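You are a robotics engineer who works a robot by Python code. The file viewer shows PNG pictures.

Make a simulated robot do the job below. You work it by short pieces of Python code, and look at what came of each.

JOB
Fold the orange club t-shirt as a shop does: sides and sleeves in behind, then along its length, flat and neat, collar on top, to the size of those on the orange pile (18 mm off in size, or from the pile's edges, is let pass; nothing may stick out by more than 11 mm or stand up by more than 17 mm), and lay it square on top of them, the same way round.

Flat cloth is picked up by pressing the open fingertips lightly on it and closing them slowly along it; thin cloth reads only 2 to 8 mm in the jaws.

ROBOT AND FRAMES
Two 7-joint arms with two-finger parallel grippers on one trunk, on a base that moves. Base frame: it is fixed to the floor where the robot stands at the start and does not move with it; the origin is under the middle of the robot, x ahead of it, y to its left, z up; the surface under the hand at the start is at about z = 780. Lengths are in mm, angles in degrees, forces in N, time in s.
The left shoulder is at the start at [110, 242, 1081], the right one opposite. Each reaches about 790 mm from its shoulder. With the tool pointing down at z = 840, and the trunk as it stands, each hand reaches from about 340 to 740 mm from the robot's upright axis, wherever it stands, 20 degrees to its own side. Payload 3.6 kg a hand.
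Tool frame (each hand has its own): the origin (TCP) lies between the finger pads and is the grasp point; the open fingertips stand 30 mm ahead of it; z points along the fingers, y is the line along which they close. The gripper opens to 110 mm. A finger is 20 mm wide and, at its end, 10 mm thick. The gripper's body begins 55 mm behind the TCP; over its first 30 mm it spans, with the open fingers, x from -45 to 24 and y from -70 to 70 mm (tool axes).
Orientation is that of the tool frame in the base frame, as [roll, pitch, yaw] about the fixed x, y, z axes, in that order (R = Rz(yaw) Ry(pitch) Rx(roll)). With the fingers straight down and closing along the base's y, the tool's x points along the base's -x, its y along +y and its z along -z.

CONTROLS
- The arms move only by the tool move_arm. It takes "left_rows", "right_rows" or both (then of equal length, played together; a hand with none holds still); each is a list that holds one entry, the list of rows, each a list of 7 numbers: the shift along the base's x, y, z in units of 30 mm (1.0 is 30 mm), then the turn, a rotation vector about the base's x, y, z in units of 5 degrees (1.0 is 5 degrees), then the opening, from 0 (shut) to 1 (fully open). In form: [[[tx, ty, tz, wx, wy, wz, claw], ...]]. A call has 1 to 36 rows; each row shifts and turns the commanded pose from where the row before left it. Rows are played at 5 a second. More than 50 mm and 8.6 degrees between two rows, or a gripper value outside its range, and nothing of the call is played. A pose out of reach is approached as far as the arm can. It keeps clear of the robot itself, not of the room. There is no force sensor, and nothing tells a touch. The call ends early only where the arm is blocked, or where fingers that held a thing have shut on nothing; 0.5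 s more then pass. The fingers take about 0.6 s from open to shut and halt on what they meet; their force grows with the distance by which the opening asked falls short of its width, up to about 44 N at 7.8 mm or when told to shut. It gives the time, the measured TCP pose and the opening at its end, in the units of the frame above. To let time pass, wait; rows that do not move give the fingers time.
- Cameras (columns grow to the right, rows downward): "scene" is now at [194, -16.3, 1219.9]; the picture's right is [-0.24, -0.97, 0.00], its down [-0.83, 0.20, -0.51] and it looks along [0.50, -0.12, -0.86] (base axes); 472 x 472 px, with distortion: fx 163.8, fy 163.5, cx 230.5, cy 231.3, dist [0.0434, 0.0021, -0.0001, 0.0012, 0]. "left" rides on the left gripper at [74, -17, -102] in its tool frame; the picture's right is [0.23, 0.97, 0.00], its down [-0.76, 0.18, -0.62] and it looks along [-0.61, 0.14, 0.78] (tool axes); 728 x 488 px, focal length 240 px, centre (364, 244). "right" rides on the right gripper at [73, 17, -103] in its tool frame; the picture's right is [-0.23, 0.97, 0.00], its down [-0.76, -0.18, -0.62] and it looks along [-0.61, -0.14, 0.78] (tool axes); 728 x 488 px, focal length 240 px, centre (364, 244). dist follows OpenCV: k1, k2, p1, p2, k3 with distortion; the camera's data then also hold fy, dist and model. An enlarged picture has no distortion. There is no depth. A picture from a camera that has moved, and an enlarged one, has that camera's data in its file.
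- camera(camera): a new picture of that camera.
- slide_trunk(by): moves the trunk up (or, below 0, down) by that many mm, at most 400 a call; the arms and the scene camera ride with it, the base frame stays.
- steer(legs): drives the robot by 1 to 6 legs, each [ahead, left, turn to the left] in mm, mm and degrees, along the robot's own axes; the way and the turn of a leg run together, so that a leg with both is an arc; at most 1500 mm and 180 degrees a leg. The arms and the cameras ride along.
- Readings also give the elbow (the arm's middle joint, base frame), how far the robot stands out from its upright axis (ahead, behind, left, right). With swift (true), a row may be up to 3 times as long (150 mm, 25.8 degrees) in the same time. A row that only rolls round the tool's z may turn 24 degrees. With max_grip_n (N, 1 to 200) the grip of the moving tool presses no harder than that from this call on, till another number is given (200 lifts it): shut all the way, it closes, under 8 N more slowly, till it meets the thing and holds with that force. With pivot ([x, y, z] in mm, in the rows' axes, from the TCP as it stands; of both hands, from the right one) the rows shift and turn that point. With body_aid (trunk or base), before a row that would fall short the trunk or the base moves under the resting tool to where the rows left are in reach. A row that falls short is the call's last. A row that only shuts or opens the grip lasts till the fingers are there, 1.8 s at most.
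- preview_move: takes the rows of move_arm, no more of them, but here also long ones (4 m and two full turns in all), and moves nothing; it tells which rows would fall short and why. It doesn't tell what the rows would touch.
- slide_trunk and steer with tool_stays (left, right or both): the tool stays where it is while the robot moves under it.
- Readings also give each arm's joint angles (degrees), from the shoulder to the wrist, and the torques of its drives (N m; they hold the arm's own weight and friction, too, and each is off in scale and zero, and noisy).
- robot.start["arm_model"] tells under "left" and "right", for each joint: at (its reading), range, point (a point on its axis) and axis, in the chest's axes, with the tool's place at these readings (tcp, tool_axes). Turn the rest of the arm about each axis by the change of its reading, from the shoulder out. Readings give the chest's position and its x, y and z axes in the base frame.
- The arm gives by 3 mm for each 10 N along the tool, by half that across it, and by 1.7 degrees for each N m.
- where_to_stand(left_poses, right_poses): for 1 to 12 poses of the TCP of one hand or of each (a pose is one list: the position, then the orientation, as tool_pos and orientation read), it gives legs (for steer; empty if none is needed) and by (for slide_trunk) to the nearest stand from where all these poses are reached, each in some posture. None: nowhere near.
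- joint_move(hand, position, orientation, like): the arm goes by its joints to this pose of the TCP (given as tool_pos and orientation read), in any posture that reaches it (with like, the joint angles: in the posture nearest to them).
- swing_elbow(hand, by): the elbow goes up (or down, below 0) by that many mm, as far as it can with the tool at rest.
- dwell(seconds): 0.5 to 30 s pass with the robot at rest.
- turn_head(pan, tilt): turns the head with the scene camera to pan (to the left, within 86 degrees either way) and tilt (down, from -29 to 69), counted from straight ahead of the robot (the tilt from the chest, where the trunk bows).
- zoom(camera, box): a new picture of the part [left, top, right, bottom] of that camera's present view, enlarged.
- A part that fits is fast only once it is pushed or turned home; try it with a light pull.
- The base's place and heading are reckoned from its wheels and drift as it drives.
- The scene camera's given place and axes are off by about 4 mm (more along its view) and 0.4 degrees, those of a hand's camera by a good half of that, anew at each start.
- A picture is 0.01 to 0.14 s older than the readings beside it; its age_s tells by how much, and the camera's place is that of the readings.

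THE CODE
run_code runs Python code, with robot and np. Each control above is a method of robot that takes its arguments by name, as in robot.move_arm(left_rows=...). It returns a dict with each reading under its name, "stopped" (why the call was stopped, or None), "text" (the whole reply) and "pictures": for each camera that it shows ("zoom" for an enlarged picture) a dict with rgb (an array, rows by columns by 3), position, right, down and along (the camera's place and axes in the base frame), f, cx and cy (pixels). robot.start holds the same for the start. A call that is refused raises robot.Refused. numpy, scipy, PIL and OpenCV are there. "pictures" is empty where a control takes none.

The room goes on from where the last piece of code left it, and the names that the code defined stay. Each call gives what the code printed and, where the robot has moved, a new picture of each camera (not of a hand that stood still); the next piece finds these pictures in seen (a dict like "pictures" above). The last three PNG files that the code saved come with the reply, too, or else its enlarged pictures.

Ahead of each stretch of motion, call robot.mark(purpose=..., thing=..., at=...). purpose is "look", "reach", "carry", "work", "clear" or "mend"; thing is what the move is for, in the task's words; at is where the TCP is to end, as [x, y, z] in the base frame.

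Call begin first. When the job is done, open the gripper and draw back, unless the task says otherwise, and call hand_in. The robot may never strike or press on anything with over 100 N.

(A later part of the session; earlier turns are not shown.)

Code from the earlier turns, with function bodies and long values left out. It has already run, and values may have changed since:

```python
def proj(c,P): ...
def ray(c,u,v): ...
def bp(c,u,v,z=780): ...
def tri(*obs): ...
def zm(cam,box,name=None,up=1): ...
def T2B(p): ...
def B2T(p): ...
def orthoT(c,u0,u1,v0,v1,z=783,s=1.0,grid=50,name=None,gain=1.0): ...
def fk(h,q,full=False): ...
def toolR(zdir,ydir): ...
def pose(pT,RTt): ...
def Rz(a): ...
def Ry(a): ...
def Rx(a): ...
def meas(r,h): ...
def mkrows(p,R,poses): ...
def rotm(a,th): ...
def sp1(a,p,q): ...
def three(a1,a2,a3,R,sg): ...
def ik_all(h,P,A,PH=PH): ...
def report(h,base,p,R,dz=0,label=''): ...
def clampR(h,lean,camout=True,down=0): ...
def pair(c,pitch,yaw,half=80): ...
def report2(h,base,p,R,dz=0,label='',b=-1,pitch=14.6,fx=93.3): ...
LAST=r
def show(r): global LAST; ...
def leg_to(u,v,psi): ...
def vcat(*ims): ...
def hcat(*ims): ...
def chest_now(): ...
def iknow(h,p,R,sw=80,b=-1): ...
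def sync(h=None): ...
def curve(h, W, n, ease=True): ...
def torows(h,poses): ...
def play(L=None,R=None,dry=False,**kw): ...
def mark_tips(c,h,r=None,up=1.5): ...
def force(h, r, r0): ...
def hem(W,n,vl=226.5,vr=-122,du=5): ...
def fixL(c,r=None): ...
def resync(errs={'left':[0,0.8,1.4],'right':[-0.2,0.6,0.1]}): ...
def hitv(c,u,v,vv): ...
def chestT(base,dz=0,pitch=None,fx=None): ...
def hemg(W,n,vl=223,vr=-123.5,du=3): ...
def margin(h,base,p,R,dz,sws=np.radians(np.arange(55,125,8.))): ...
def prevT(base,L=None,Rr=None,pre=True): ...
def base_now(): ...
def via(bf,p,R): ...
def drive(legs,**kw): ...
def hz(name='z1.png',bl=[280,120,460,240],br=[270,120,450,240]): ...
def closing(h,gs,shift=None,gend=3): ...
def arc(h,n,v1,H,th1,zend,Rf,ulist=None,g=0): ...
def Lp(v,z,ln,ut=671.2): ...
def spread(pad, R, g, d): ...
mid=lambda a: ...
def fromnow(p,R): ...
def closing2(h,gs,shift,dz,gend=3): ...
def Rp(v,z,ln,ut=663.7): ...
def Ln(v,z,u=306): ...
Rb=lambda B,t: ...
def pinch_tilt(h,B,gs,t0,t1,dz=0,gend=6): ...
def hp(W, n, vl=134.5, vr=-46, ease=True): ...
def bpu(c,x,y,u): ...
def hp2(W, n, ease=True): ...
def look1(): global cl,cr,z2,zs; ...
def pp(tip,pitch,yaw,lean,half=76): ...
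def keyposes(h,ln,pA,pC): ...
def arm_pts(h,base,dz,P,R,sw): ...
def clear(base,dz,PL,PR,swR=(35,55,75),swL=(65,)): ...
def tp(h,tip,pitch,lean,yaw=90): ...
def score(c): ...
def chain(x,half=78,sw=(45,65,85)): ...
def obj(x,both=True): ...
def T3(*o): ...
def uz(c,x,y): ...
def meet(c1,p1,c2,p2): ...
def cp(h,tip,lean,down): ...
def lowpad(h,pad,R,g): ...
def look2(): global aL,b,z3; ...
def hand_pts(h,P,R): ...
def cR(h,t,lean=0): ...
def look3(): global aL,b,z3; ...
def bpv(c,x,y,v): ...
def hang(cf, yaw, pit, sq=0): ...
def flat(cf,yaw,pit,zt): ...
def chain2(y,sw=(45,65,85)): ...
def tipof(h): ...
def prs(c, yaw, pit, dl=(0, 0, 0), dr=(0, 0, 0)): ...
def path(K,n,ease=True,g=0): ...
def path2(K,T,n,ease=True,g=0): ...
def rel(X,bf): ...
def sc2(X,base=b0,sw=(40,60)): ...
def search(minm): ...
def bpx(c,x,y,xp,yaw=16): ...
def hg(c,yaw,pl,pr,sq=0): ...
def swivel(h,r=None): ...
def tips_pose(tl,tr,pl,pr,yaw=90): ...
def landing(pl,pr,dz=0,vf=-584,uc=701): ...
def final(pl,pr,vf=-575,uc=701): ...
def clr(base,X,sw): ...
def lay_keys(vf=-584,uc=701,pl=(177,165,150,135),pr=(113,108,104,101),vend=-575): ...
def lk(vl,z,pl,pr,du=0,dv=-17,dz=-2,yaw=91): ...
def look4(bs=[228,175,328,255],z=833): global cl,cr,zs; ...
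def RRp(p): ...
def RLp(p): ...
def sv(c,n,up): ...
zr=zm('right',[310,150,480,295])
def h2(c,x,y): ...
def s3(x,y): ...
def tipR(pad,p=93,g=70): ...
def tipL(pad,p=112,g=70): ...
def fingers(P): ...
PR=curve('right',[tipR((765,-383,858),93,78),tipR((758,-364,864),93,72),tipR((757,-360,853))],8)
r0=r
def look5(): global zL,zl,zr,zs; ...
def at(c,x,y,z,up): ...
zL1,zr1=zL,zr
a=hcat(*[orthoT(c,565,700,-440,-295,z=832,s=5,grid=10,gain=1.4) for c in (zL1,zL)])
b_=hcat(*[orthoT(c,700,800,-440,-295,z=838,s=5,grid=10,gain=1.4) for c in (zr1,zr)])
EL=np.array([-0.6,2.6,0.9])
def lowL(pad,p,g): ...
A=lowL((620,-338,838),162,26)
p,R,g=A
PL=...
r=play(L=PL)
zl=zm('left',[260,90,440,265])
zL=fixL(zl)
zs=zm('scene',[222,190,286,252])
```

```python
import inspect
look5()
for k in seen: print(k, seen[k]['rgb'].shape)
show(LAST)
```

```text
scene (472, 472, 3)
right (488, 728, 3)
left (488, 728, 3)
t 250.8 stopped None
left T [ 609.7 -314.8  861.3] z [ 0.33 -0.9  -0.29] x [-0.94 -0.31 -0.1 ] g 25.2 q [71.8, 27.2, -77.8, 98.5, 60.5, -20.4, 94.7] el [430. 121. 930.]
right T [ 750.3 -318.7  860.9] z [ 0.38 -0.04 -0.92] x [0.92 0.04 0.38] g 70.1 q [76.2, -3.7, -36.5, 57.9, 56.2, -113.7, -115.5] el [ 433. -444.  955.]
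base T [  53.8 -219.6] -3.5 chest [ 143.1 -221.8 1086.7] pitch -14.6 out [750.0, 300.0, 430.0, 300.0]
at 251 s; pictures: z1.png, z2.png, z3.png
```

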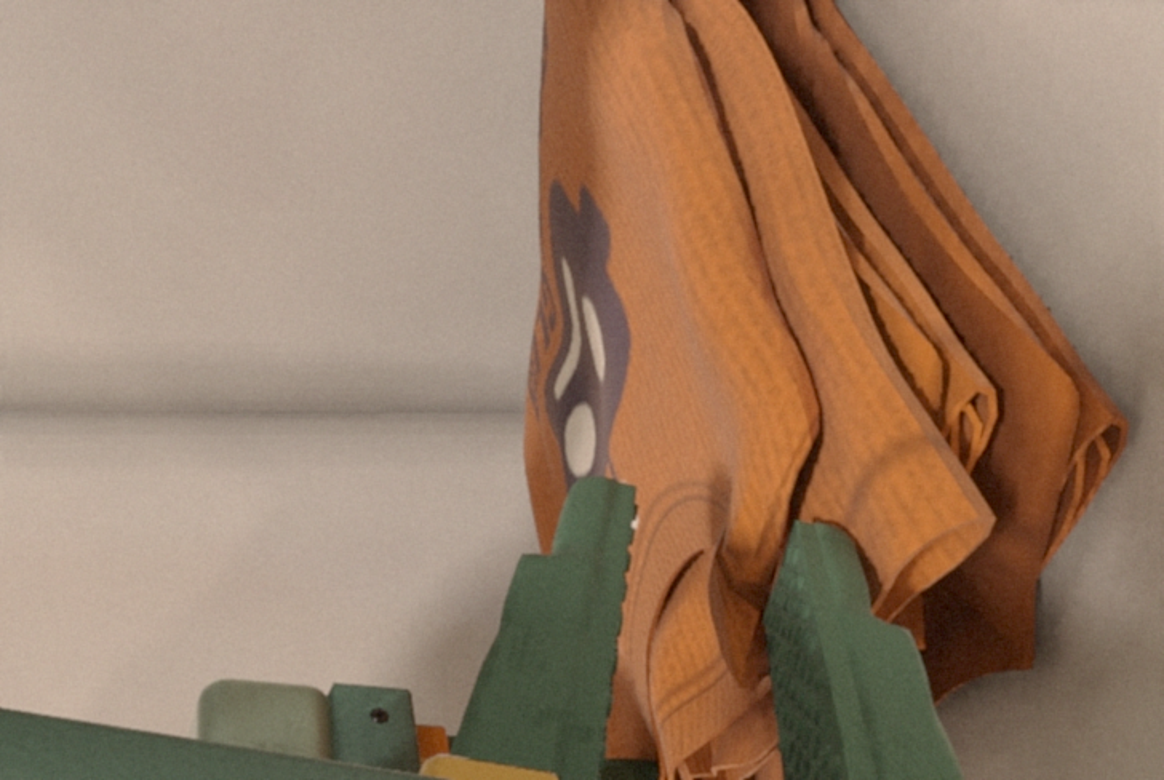

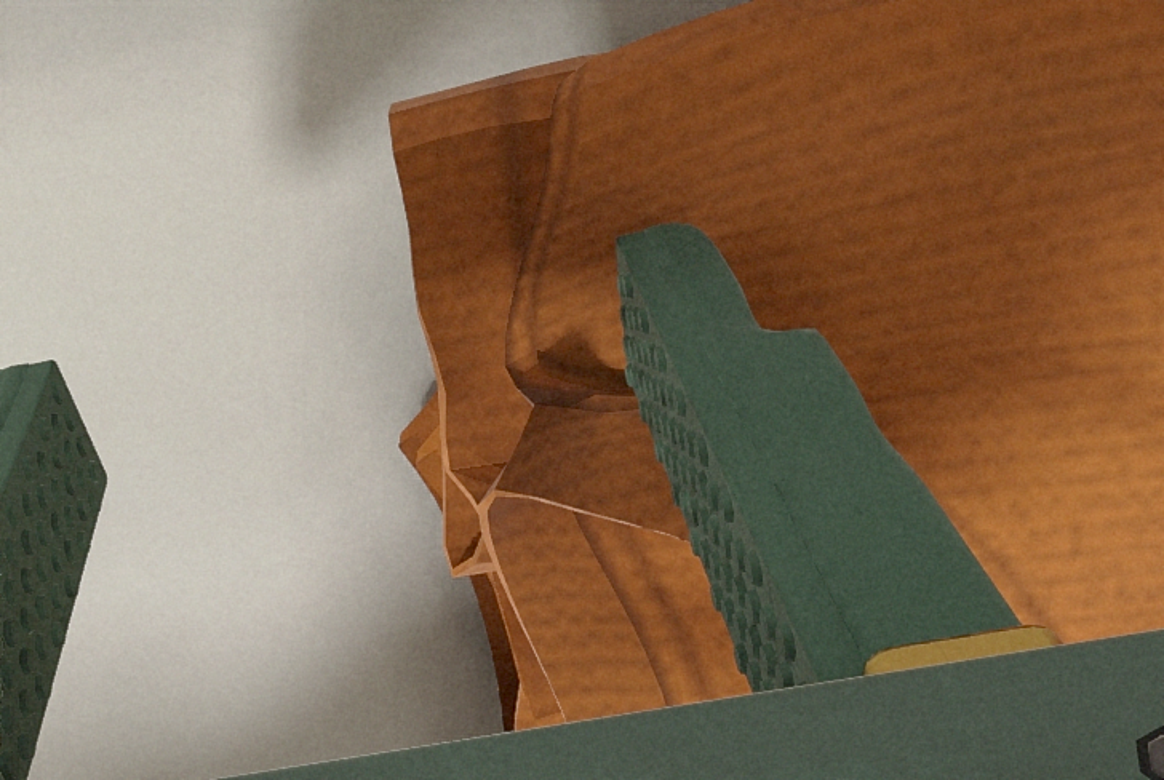

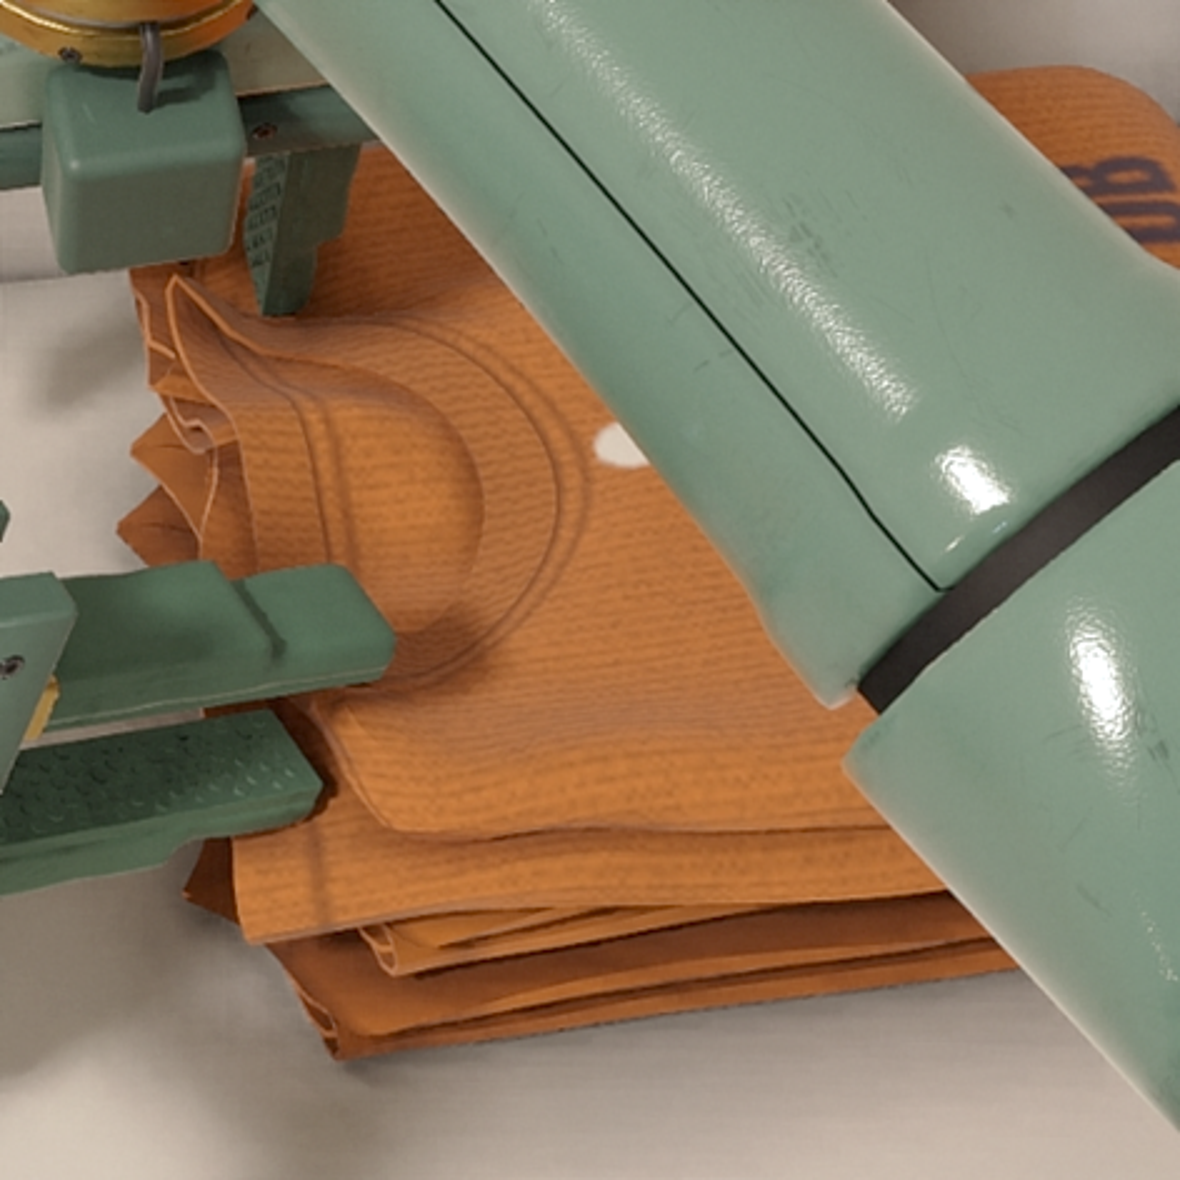

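```python
rA=LAST
a=lowL((620,-341,835.5),162,26);b=lowL((623,-352,834.5),162,26)
robot.mark(purpose='mend',thing='orange club t-shirt',at=T2B(b[0]).round().tolist())
r=play(L=curve('left',[a,b],5),R=curve('right',[tipR((762.5,-354.5,833))],5))
print('F',force('left',r,rA),force('right',r,rA))
look5()
```

```text
t 252.7 stopped None
left T [ 612.3 -328.4  856.5] z [ 0.33 -0.9  -0.3 ] x [-0.94 -0.32 -0.1 ] g 25.2 q [71.5, 24.6, -77.7, 95.9, 59.9, -20.4, 94.4] el [433. 107. 926.]
right T [ 750.2 -318.8  858.6] z [ 0.38 -0.04 -0.92] x [0.92 0.04 0.38] g 70.1 q [76.1, -3.7, -36.7, 57.7, 55.9, -113.2, -115.6] el [ 433. -444.  955.]
base T [  53.8 -219.6] -3.5 chest [ 142.8 -221.7 1086.8] pitch -14.6 out [750.0, 300.0, 410.0, 300.0]
 err left [-1.3  3.3  1.7] [ 0.3 -0.3 -0.1] tq [12.41, -0.87, 6.79, 3.62, -0.05, 0.45, 0.0]
 err right [-0.2 -0.4 -0.2] [-0.1  0.1  0.1] tq [18.02, -2.48, 2.6, 5.05, -0.12, 0.33, -0.02]
F [-0.8  1.9  2.1] [-0.8 -0.5  1. ]
at 253 s; pictures: scene, left, z1.png, z2.png, z3.png
```

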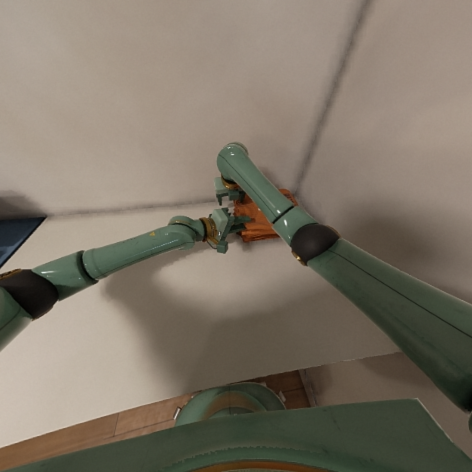

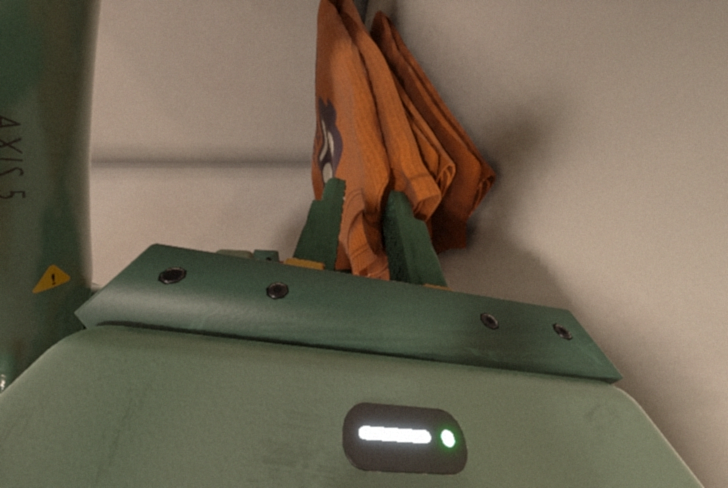

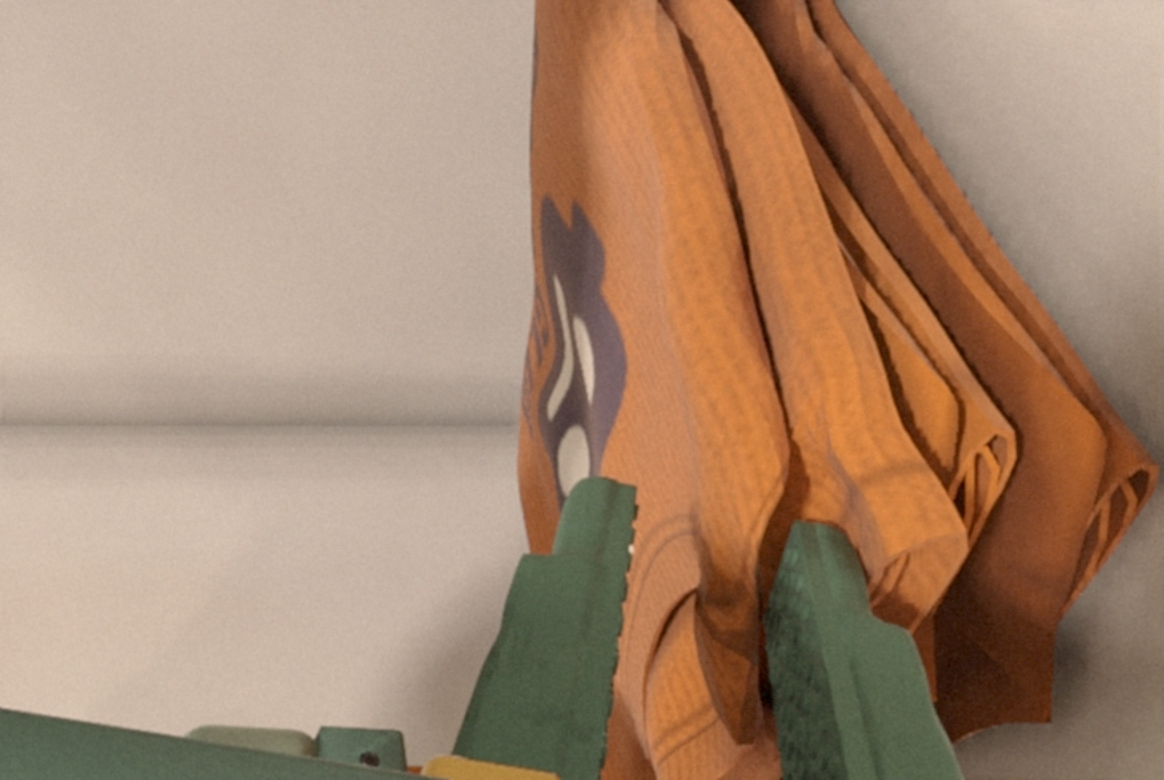

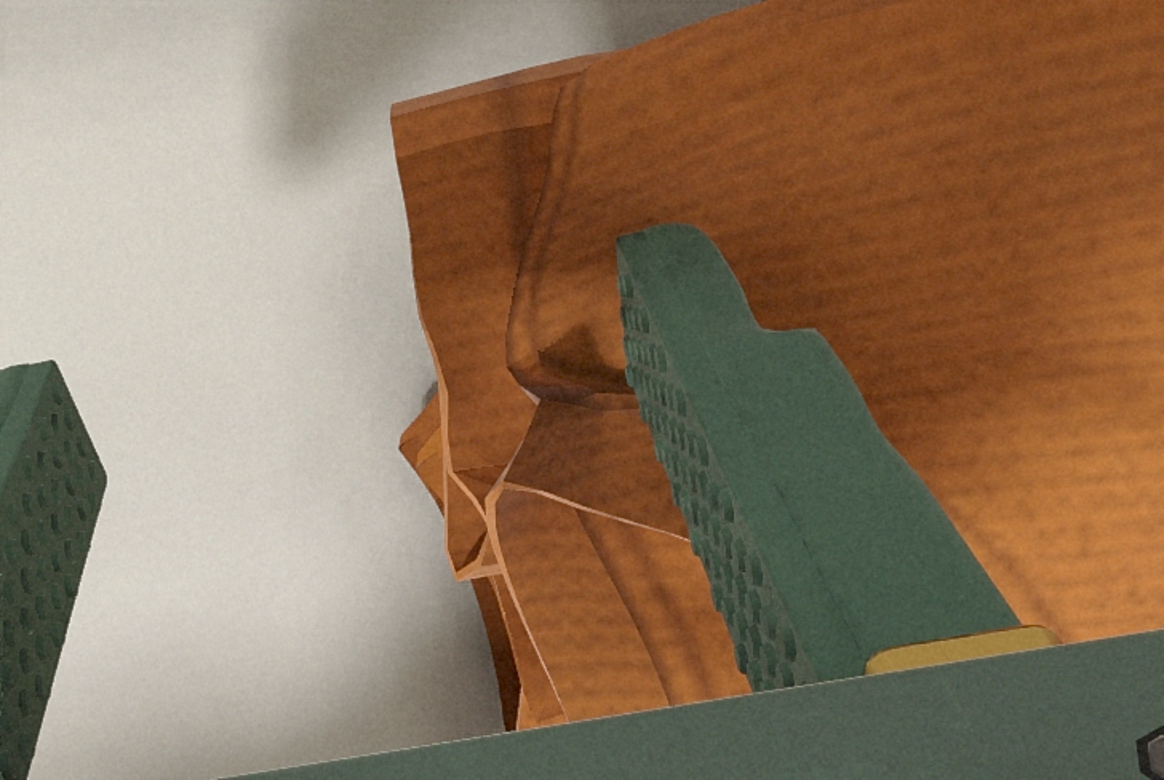

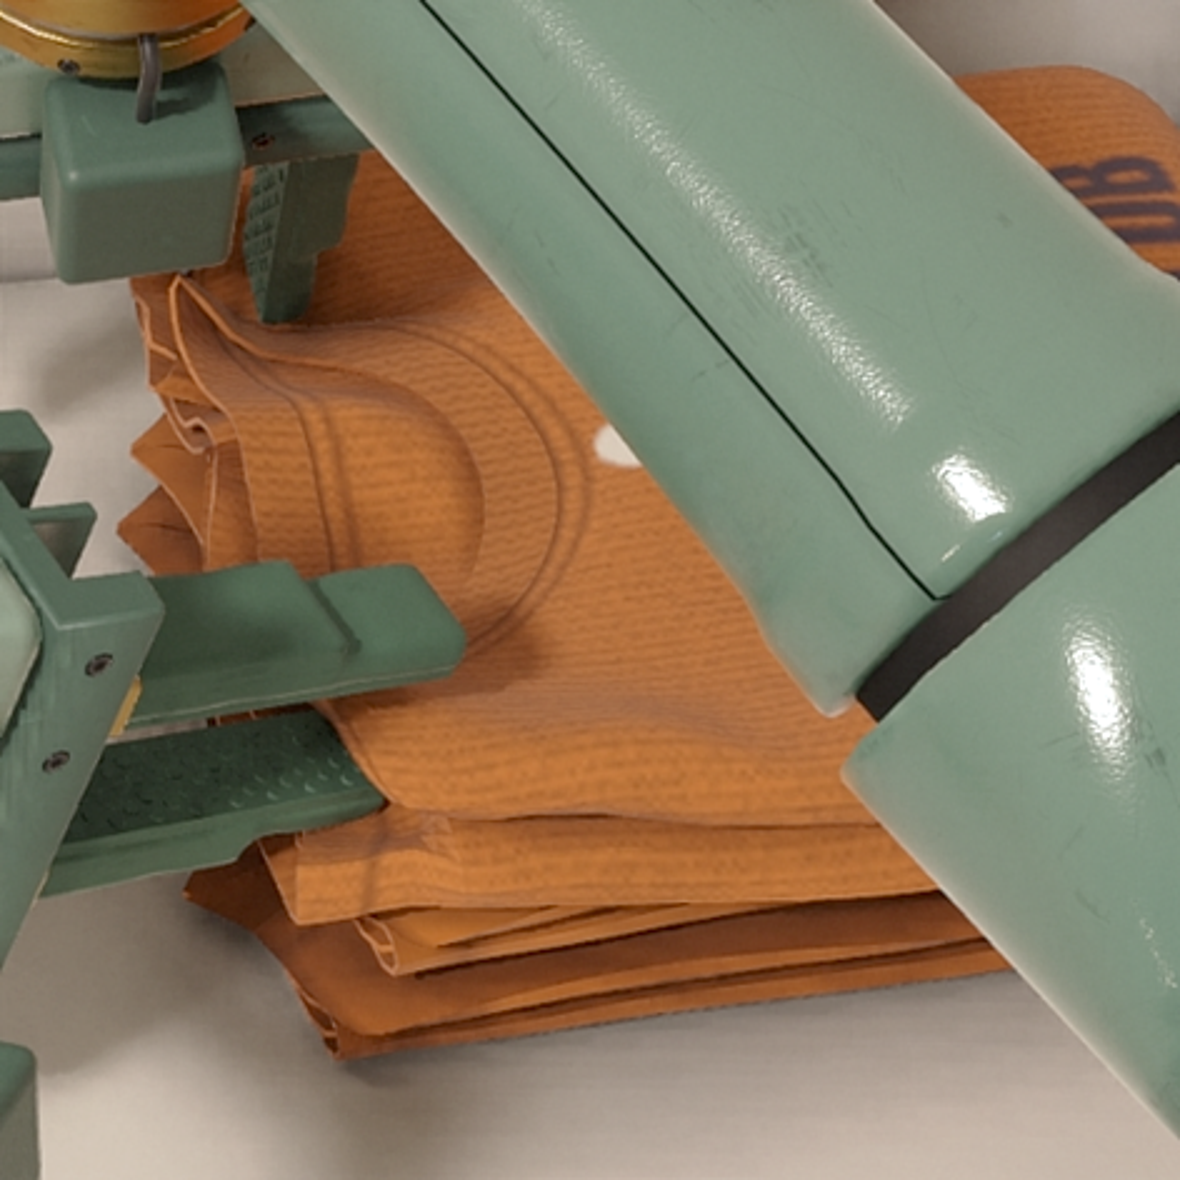

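```python
z=zm('left',[340,150,450,260]);sv(z,'z1.png',2)
z=zm('scene',[234,212,262,240]);sv(z,'z2.png',2)
```

```text
at 253 s; pictures: z1.png, z2.png
```

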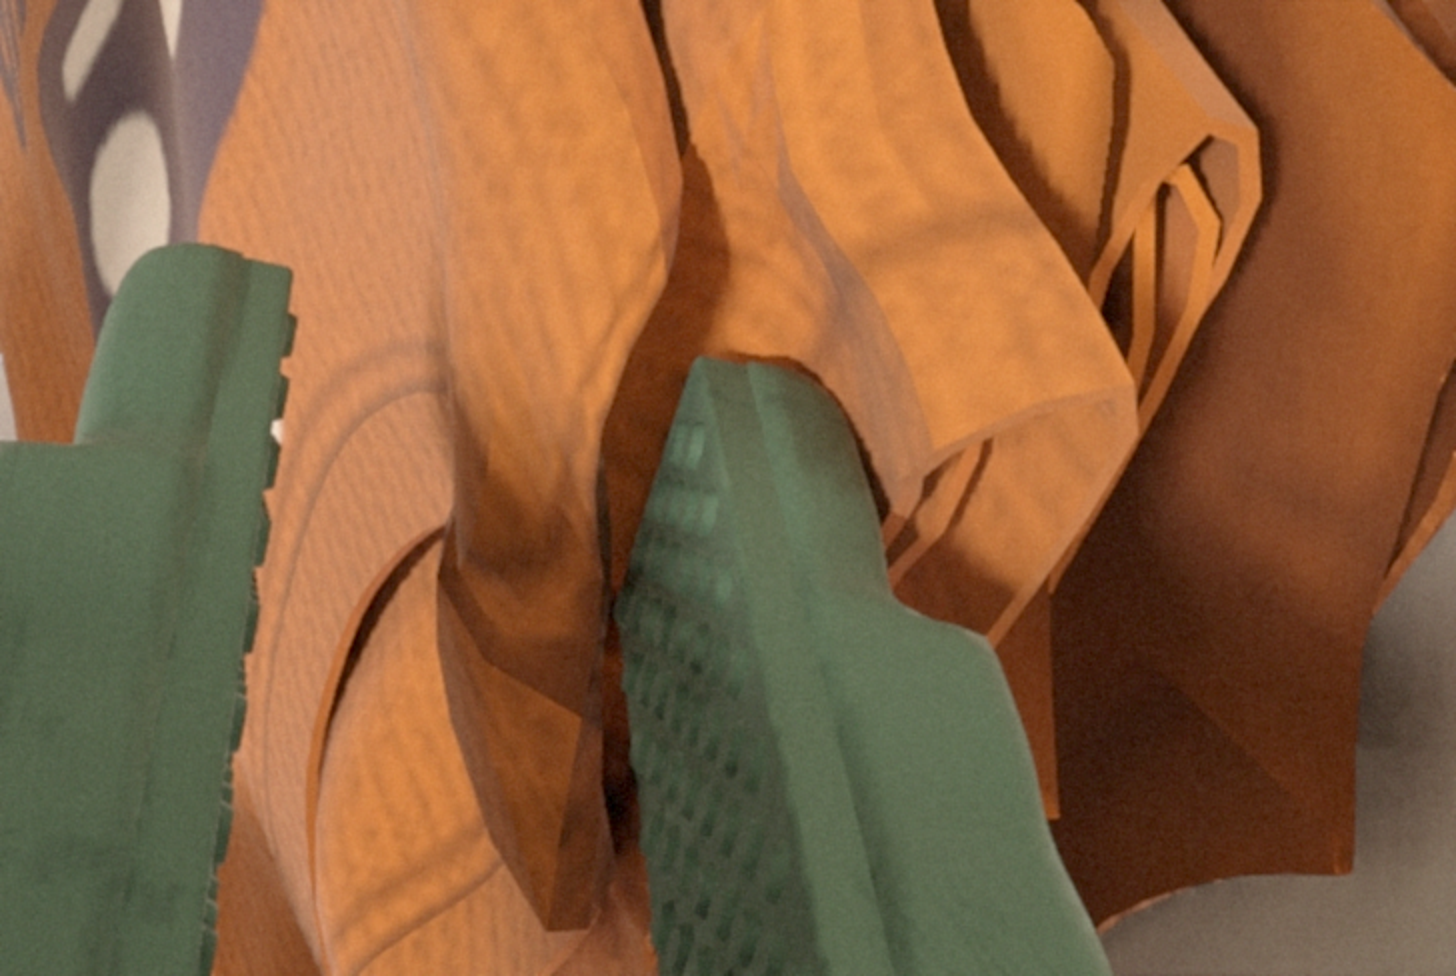

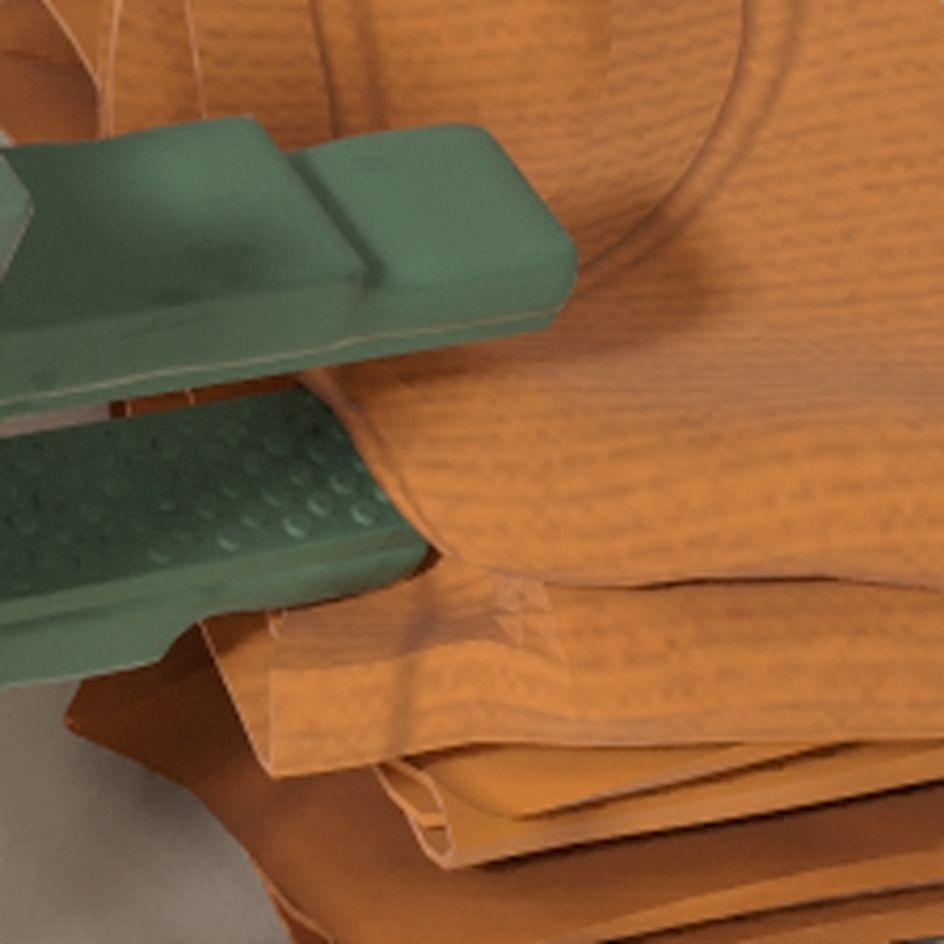

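```python
a=lowL((624,-354.5,837.5),162,26);b=lowL((627.5,-365,837.5),162,26)
robot.mark(purpose='mend',thing='orange club t-shirt',at=T2B(b[0]).round().tolist())
r=play(L=curve('left',[a,b],5))
print('F',force('left',r,rA),force('right',r,rA))
z=zm('left',[320,130,470,280]);sv(z,'z1.png',2)
z=zm('scene',[226,186,290,248]);sv(z,'z2.png',2.5)
```

```text
t 254.0 stopped None
left T [ 617.3 -342.4  858.3] z [ 0.33 -0.9  -0.3 ] x [-0.94 -0.31 -0.1 ] g 25.2 q [72.2, 22.0, -77.9, 93.3, 60.4, -20.6, 94.3] el [438.  93. 926.]
right T [ 750.8 -318.9  858.5] z [ 0.38 -0.04 -0.92] x [0.92 0.04 0.38] g 70.1 q [76.2, -3.8, -36.8, 57.4, 55.9, -113.1, -115.7] el [ 433. -444.  955.]
base T [  53.8 -219.6] -3.5 chest [ 142.9 -221.9 1086.7] pitch -14.6 out [750.0, 300.0, 400.0, 300.0]
 err left [-0.9  2.4  0.5] [ 0.3 -0.2 -0.2] tq [13.83, -1.44, 7.5, 3.81, -0.06, 0.69, 0.0]
 err right [ 0.4 -0.6 -0.3] [-0.1  0.1  0.1] tq [17.61, -2.02, 2.82, 5.2, -0.09, 0.31, -0.02]
F [-1.8  3.1  0.8] [-0.6 -0.4  1.2]
at 254 s; pictures: scene, left, z1.png, z2.png
```

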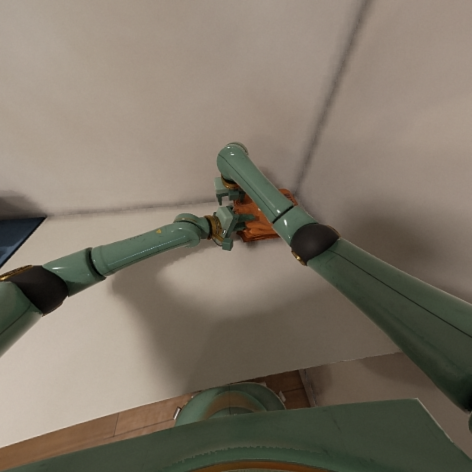

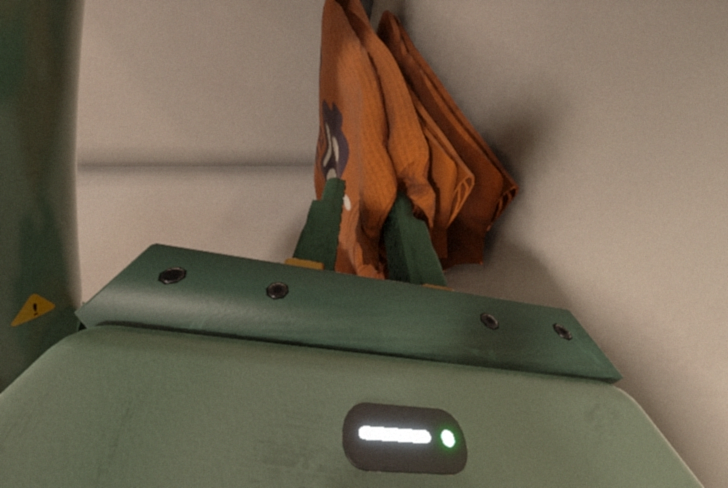

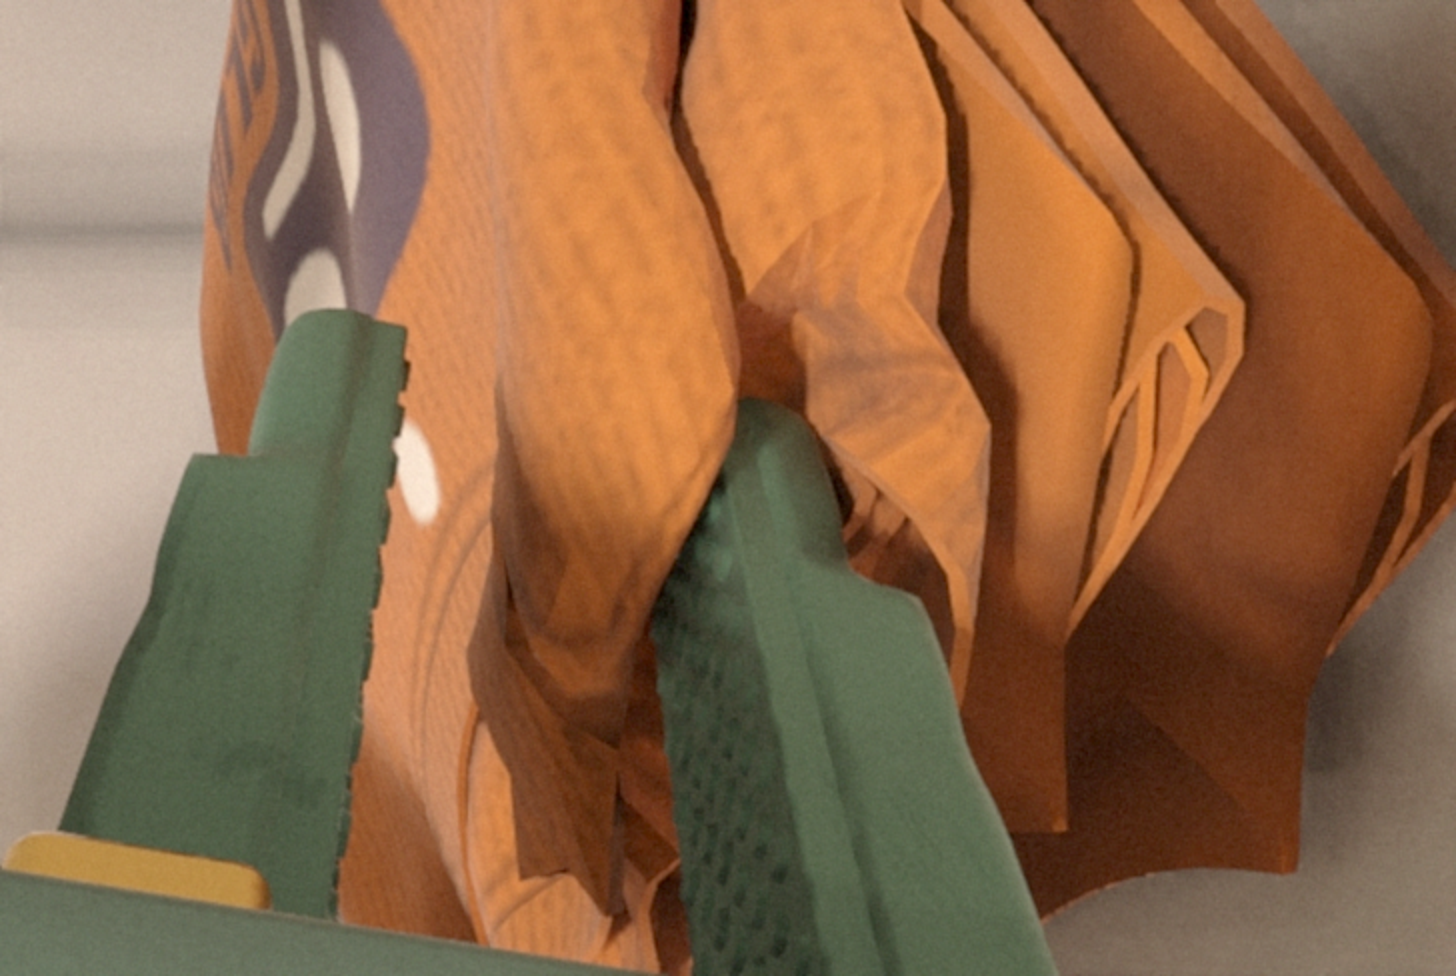

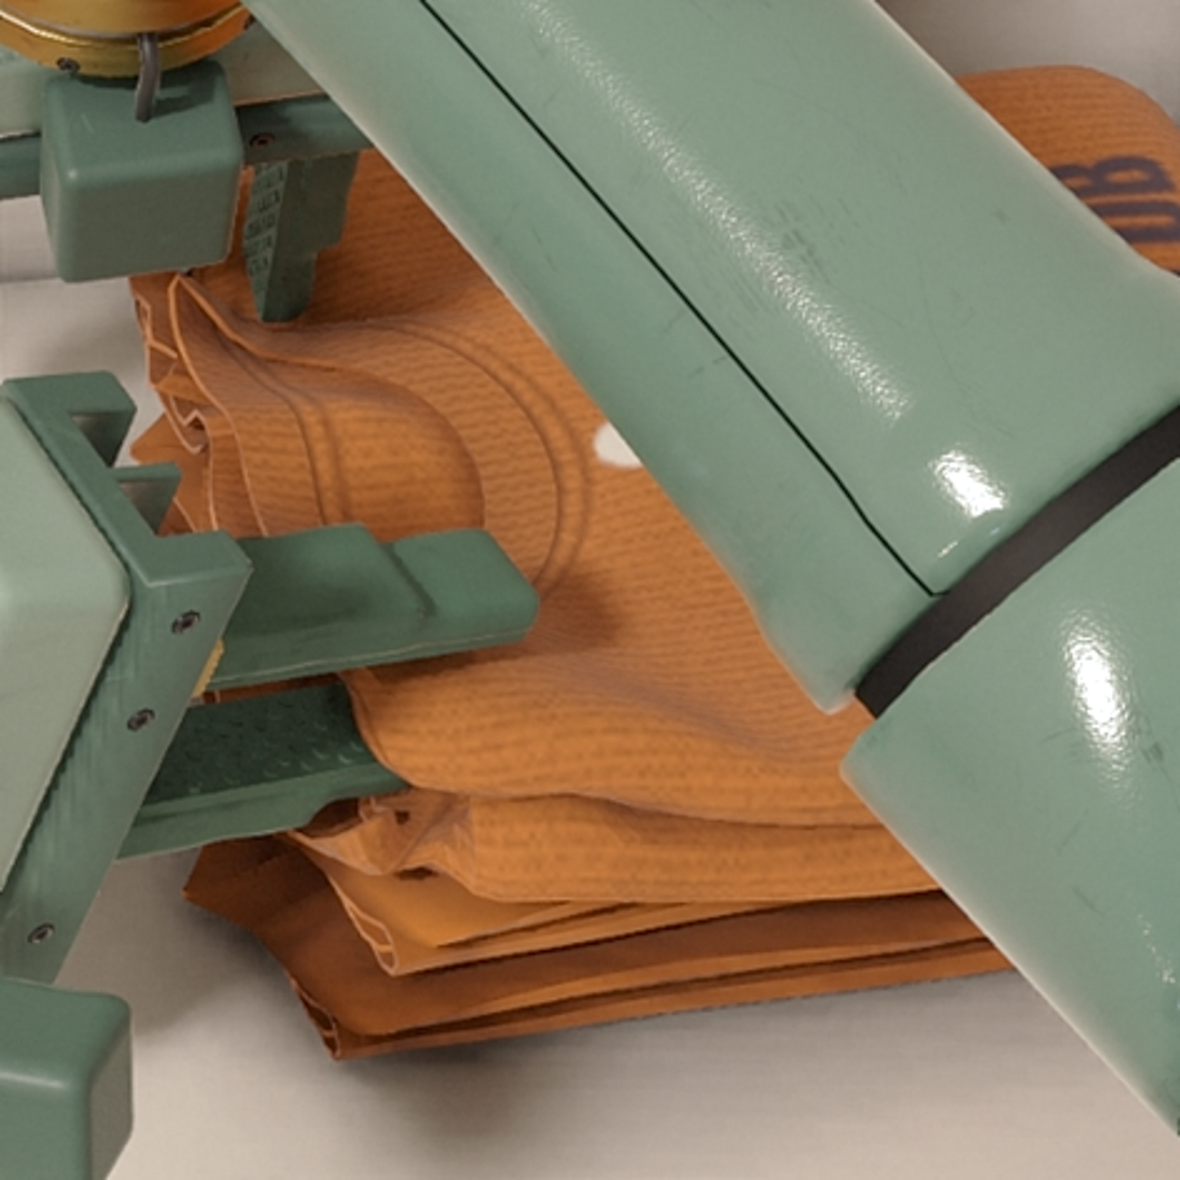

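```python
a=lowL((627.5,-365,839),162,0);b=lowL((619,-354,839),162,0)
robot.mark(purpose='mend',thing='orange club t-shirt',at=T2B(b[0]).round().tolist())
P=curve('left',[a],5,ease=False)
r=play(L=P+[P[-1]])
r=play(L=curve('left',[b],5))
print('F',force('left',r,rA),force('right',r,rA))
z=zm('left',[320,130,470,280]);sv(z,'z1.png',2)
z=zm('scene',[226,186,290,248]);sv(z,'z2.png',2.5)
zr=zm('right',[310,130,520,295]);sv(zr,'z3.png',1.6)
```

```text
t 255.7 stopped None
left T [ 617.  -338.   847.7] z [ 0.33 -0.9  -0.29] x [-0.94 -0.31 -0.1 ] g 3.6 q [71.6, 22.6, -79.0, 92.6, 60.9, -17.8, 92.1] el [435.  96. 924.]
right T [ 750.8 -318.9  858.4] z [ 0.38 -0.04 -0.92] x [0.92 0.04 0.38] g 70.1 q [76.2, -3.8, -36.8, 57.4, 55.9, -113.1, -115.7] el [ 433. -444.  955.]
base T [  53.8 -219.6] -3.5 chest [ 142.8 -221.8 1086.8] pitch -14.6 out [750.0, 300.0, 400.0, 300.0]
 err left [-1.1  2.7  0.8] [-0.3 -0.2 -0.3] tq [13.05, -0.61, 7.48, 3.95, -0.05, 0.48, 0.06]
 err right [ 0.4 -0.6 -0.4] [-0.1  0.1  0.1] tq [17.55, -1.86, 2.81, 5.17, -0.1, 0.24, 0.01]
t 257.1 stopped None
left T [ 609.3 -326.6  847.2] z [ 0.33 -0.9  -0.29] x [-0.94 -0.32 -0.1 ] g 3.6 q [69.9, 24.8, -77.7, 95.7, 59.5, -18.9, 93.0] el [429. 108. 919.]
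right T [ 750.8 -318.9  858.5] z [ 0.38 -0.04 -0.92] x [0.92 0.04 0.38] g 70.1 q [76.2, -3.8, -36.8, 57.4, 55.9, -113.1, -115.7] el [ 433. -444.  955.]
base T [  53.8 -219.6] -3.5 chest [ 142.9 -221.7 1086.7] pitch -14.6 out [750.0, 300.0, 420.0, 300.0]
 err left [-0.3  3.1  0.3] [-0.3 -0.2 -0.2] tq [13.18, -0.92, 7.06, 3.95, -0.03, 0.63, -0.01]
 err right [ 0.4 -0.6 -0.3] [-0.1  0.1  0.1] tq [17.57, -1.84, 2.7, 5.13, -0.12, 0.18, 0.03]
F [-0.4  1.3  0.8] [0.1 0.1 1.1]
at 257 s; pictures: scene, left, z1.png, z2.png, z3.png
```

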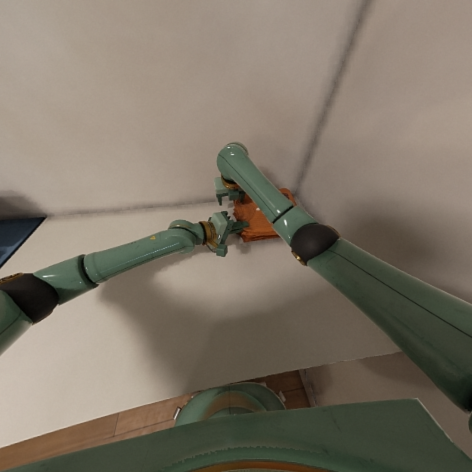

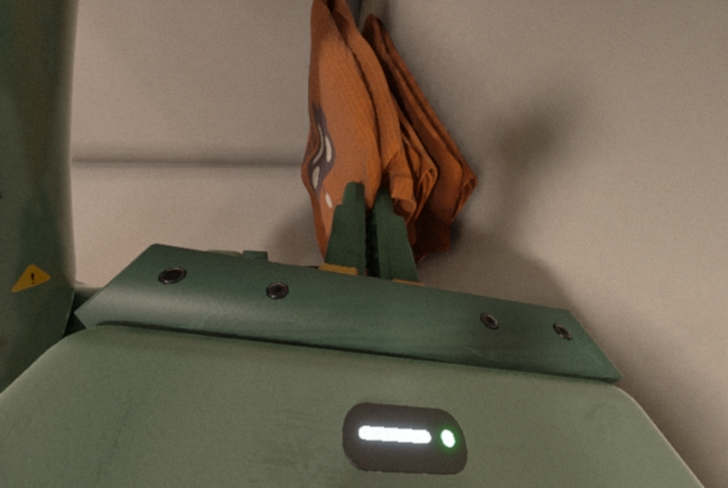

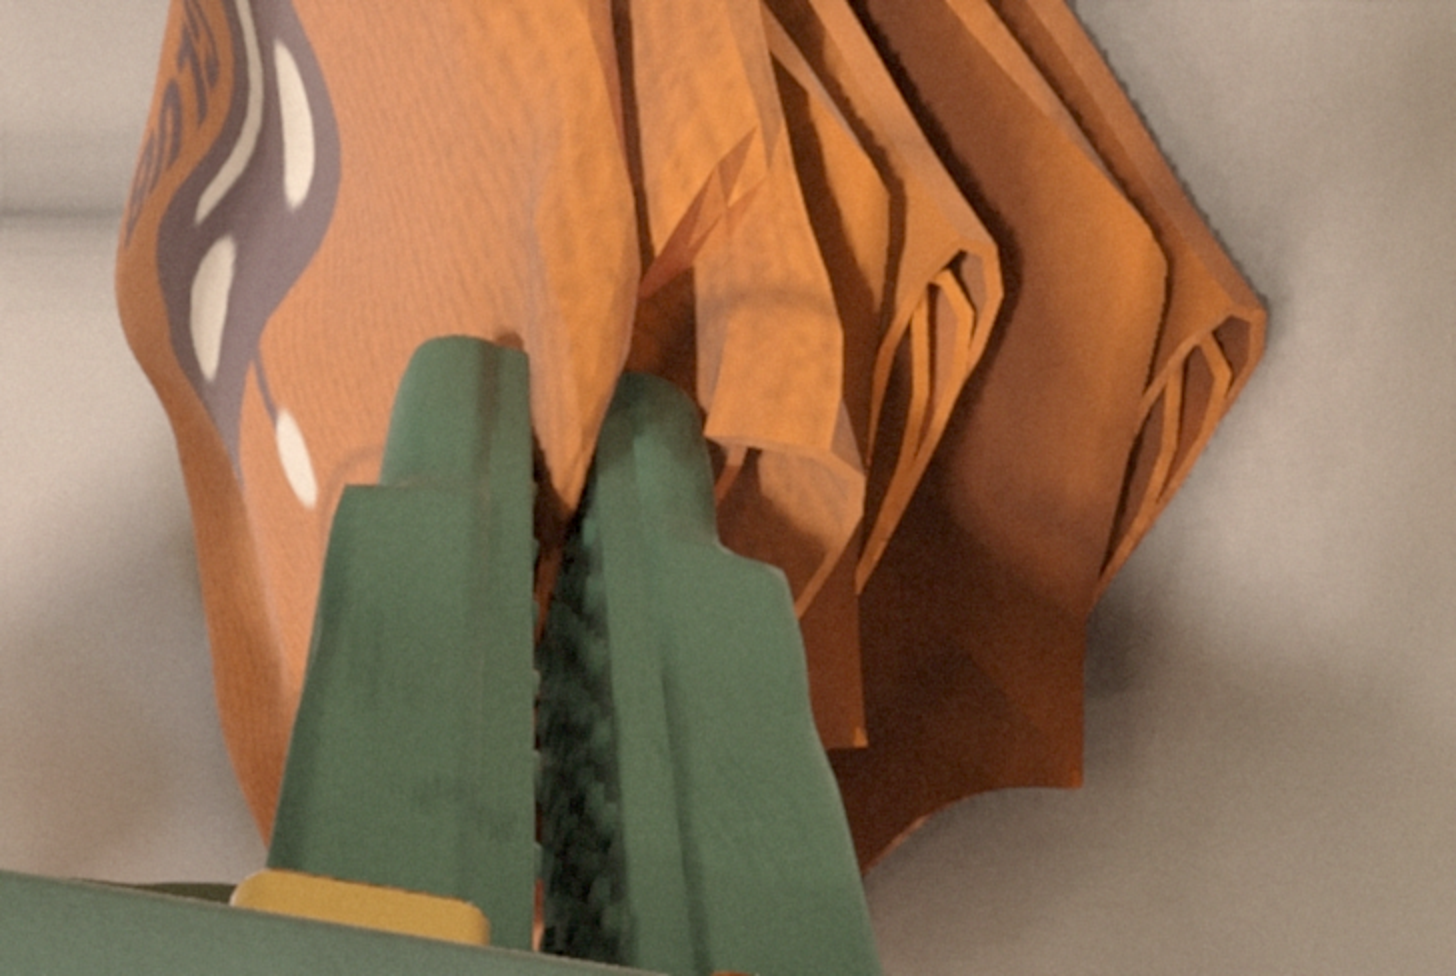

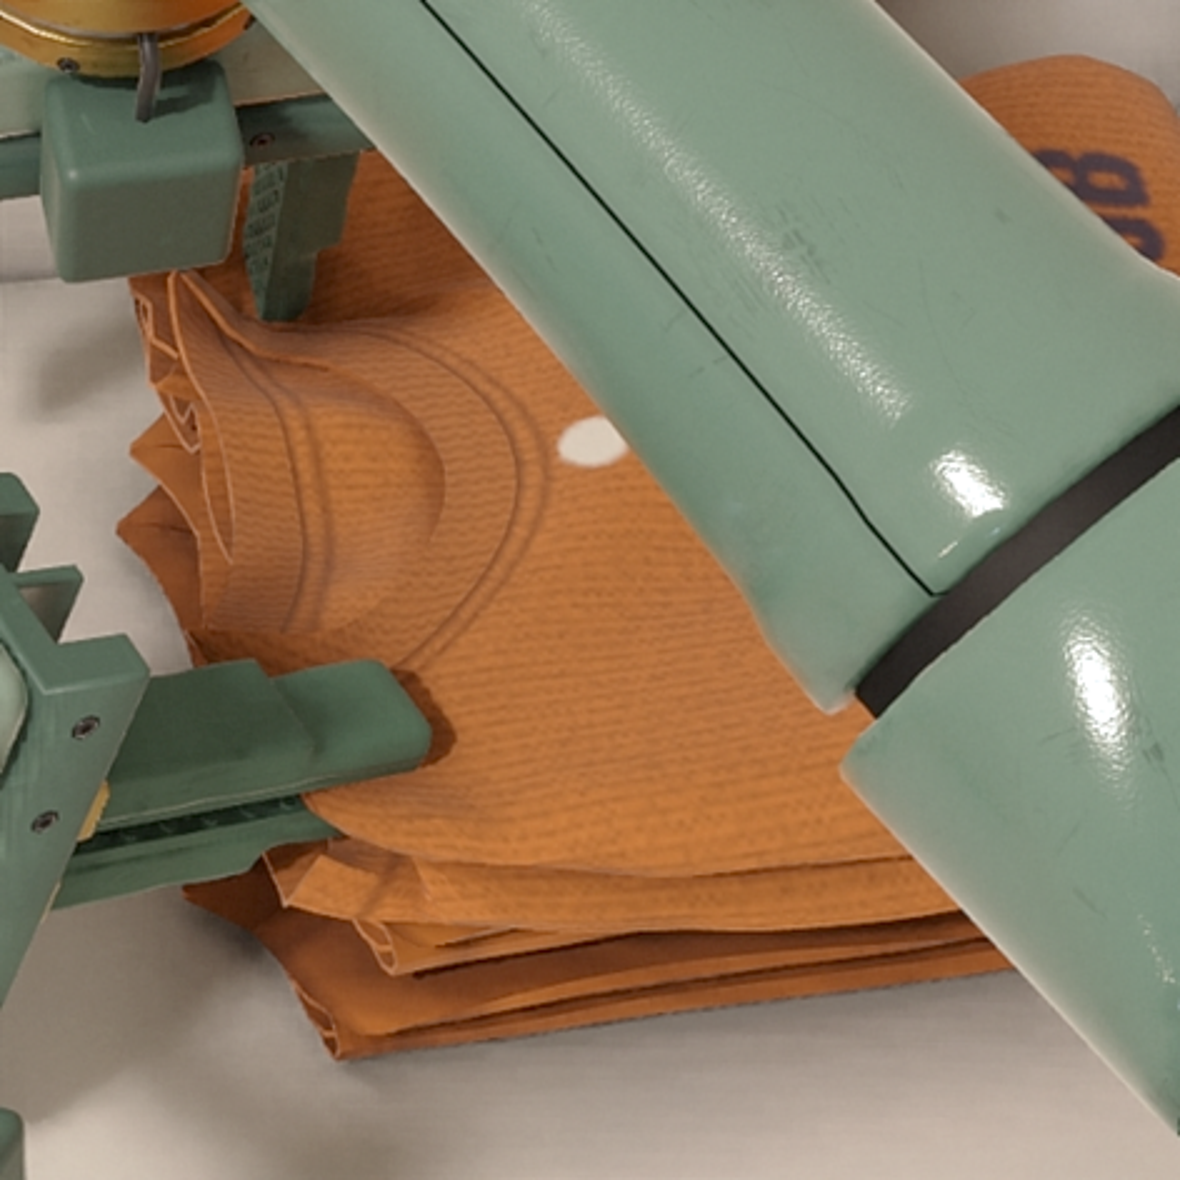

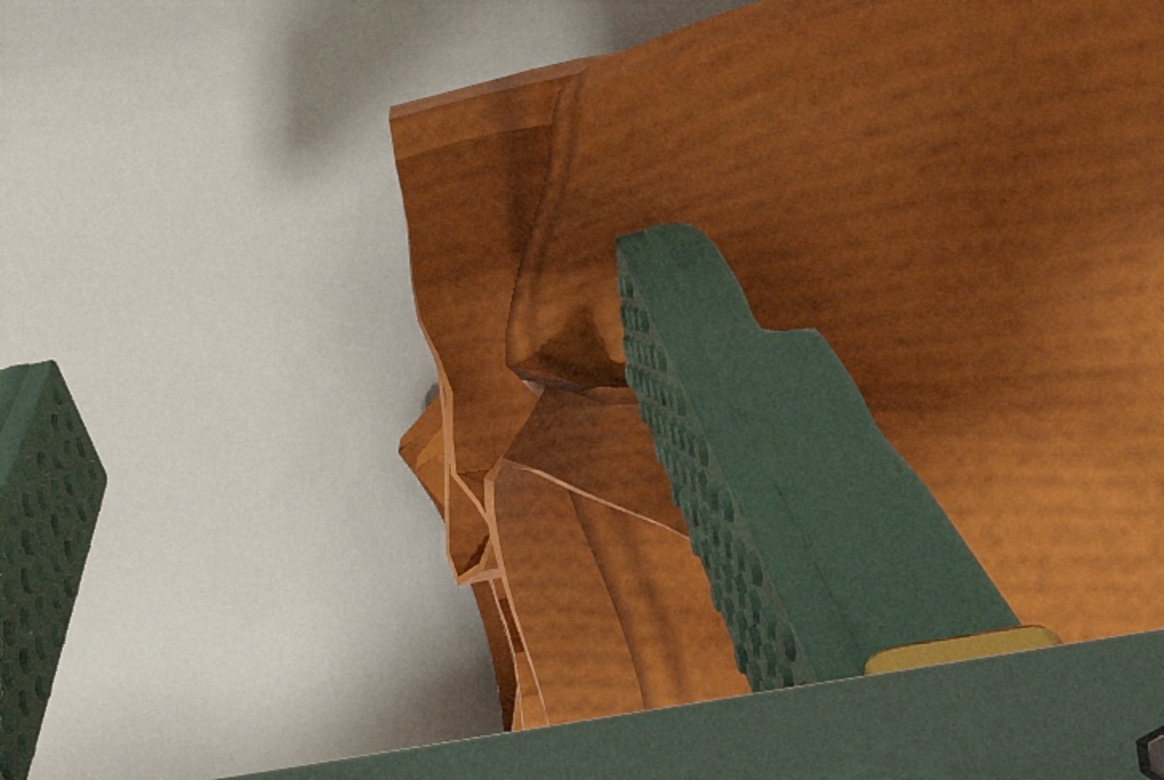

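```python
look5()
a=orthoT(zs,560,810,-600,-300,z=825,s=3,grid=20,gain=1.3)
zl2=fixL(zm('left',[290,0,500,270]))
b=orthoT(zl2,560,810,-600,-300,z=825,s=3,grid=20,gain=1.3)
vcat([a,b]).save('z2.png') if False else None
a.save('z2.png');b.save('z3.png');sv(zl2,'z1.png',2)
print(B2T(zl2['position']),B2T(zs['position']))
```

```text
[ 510.64698332 -260.58108081  886.99659875] [ 257.46702273 -237.08266956 1234.5       ]
at 257 s; pictures: z2.png, z3.png, z1.png
```

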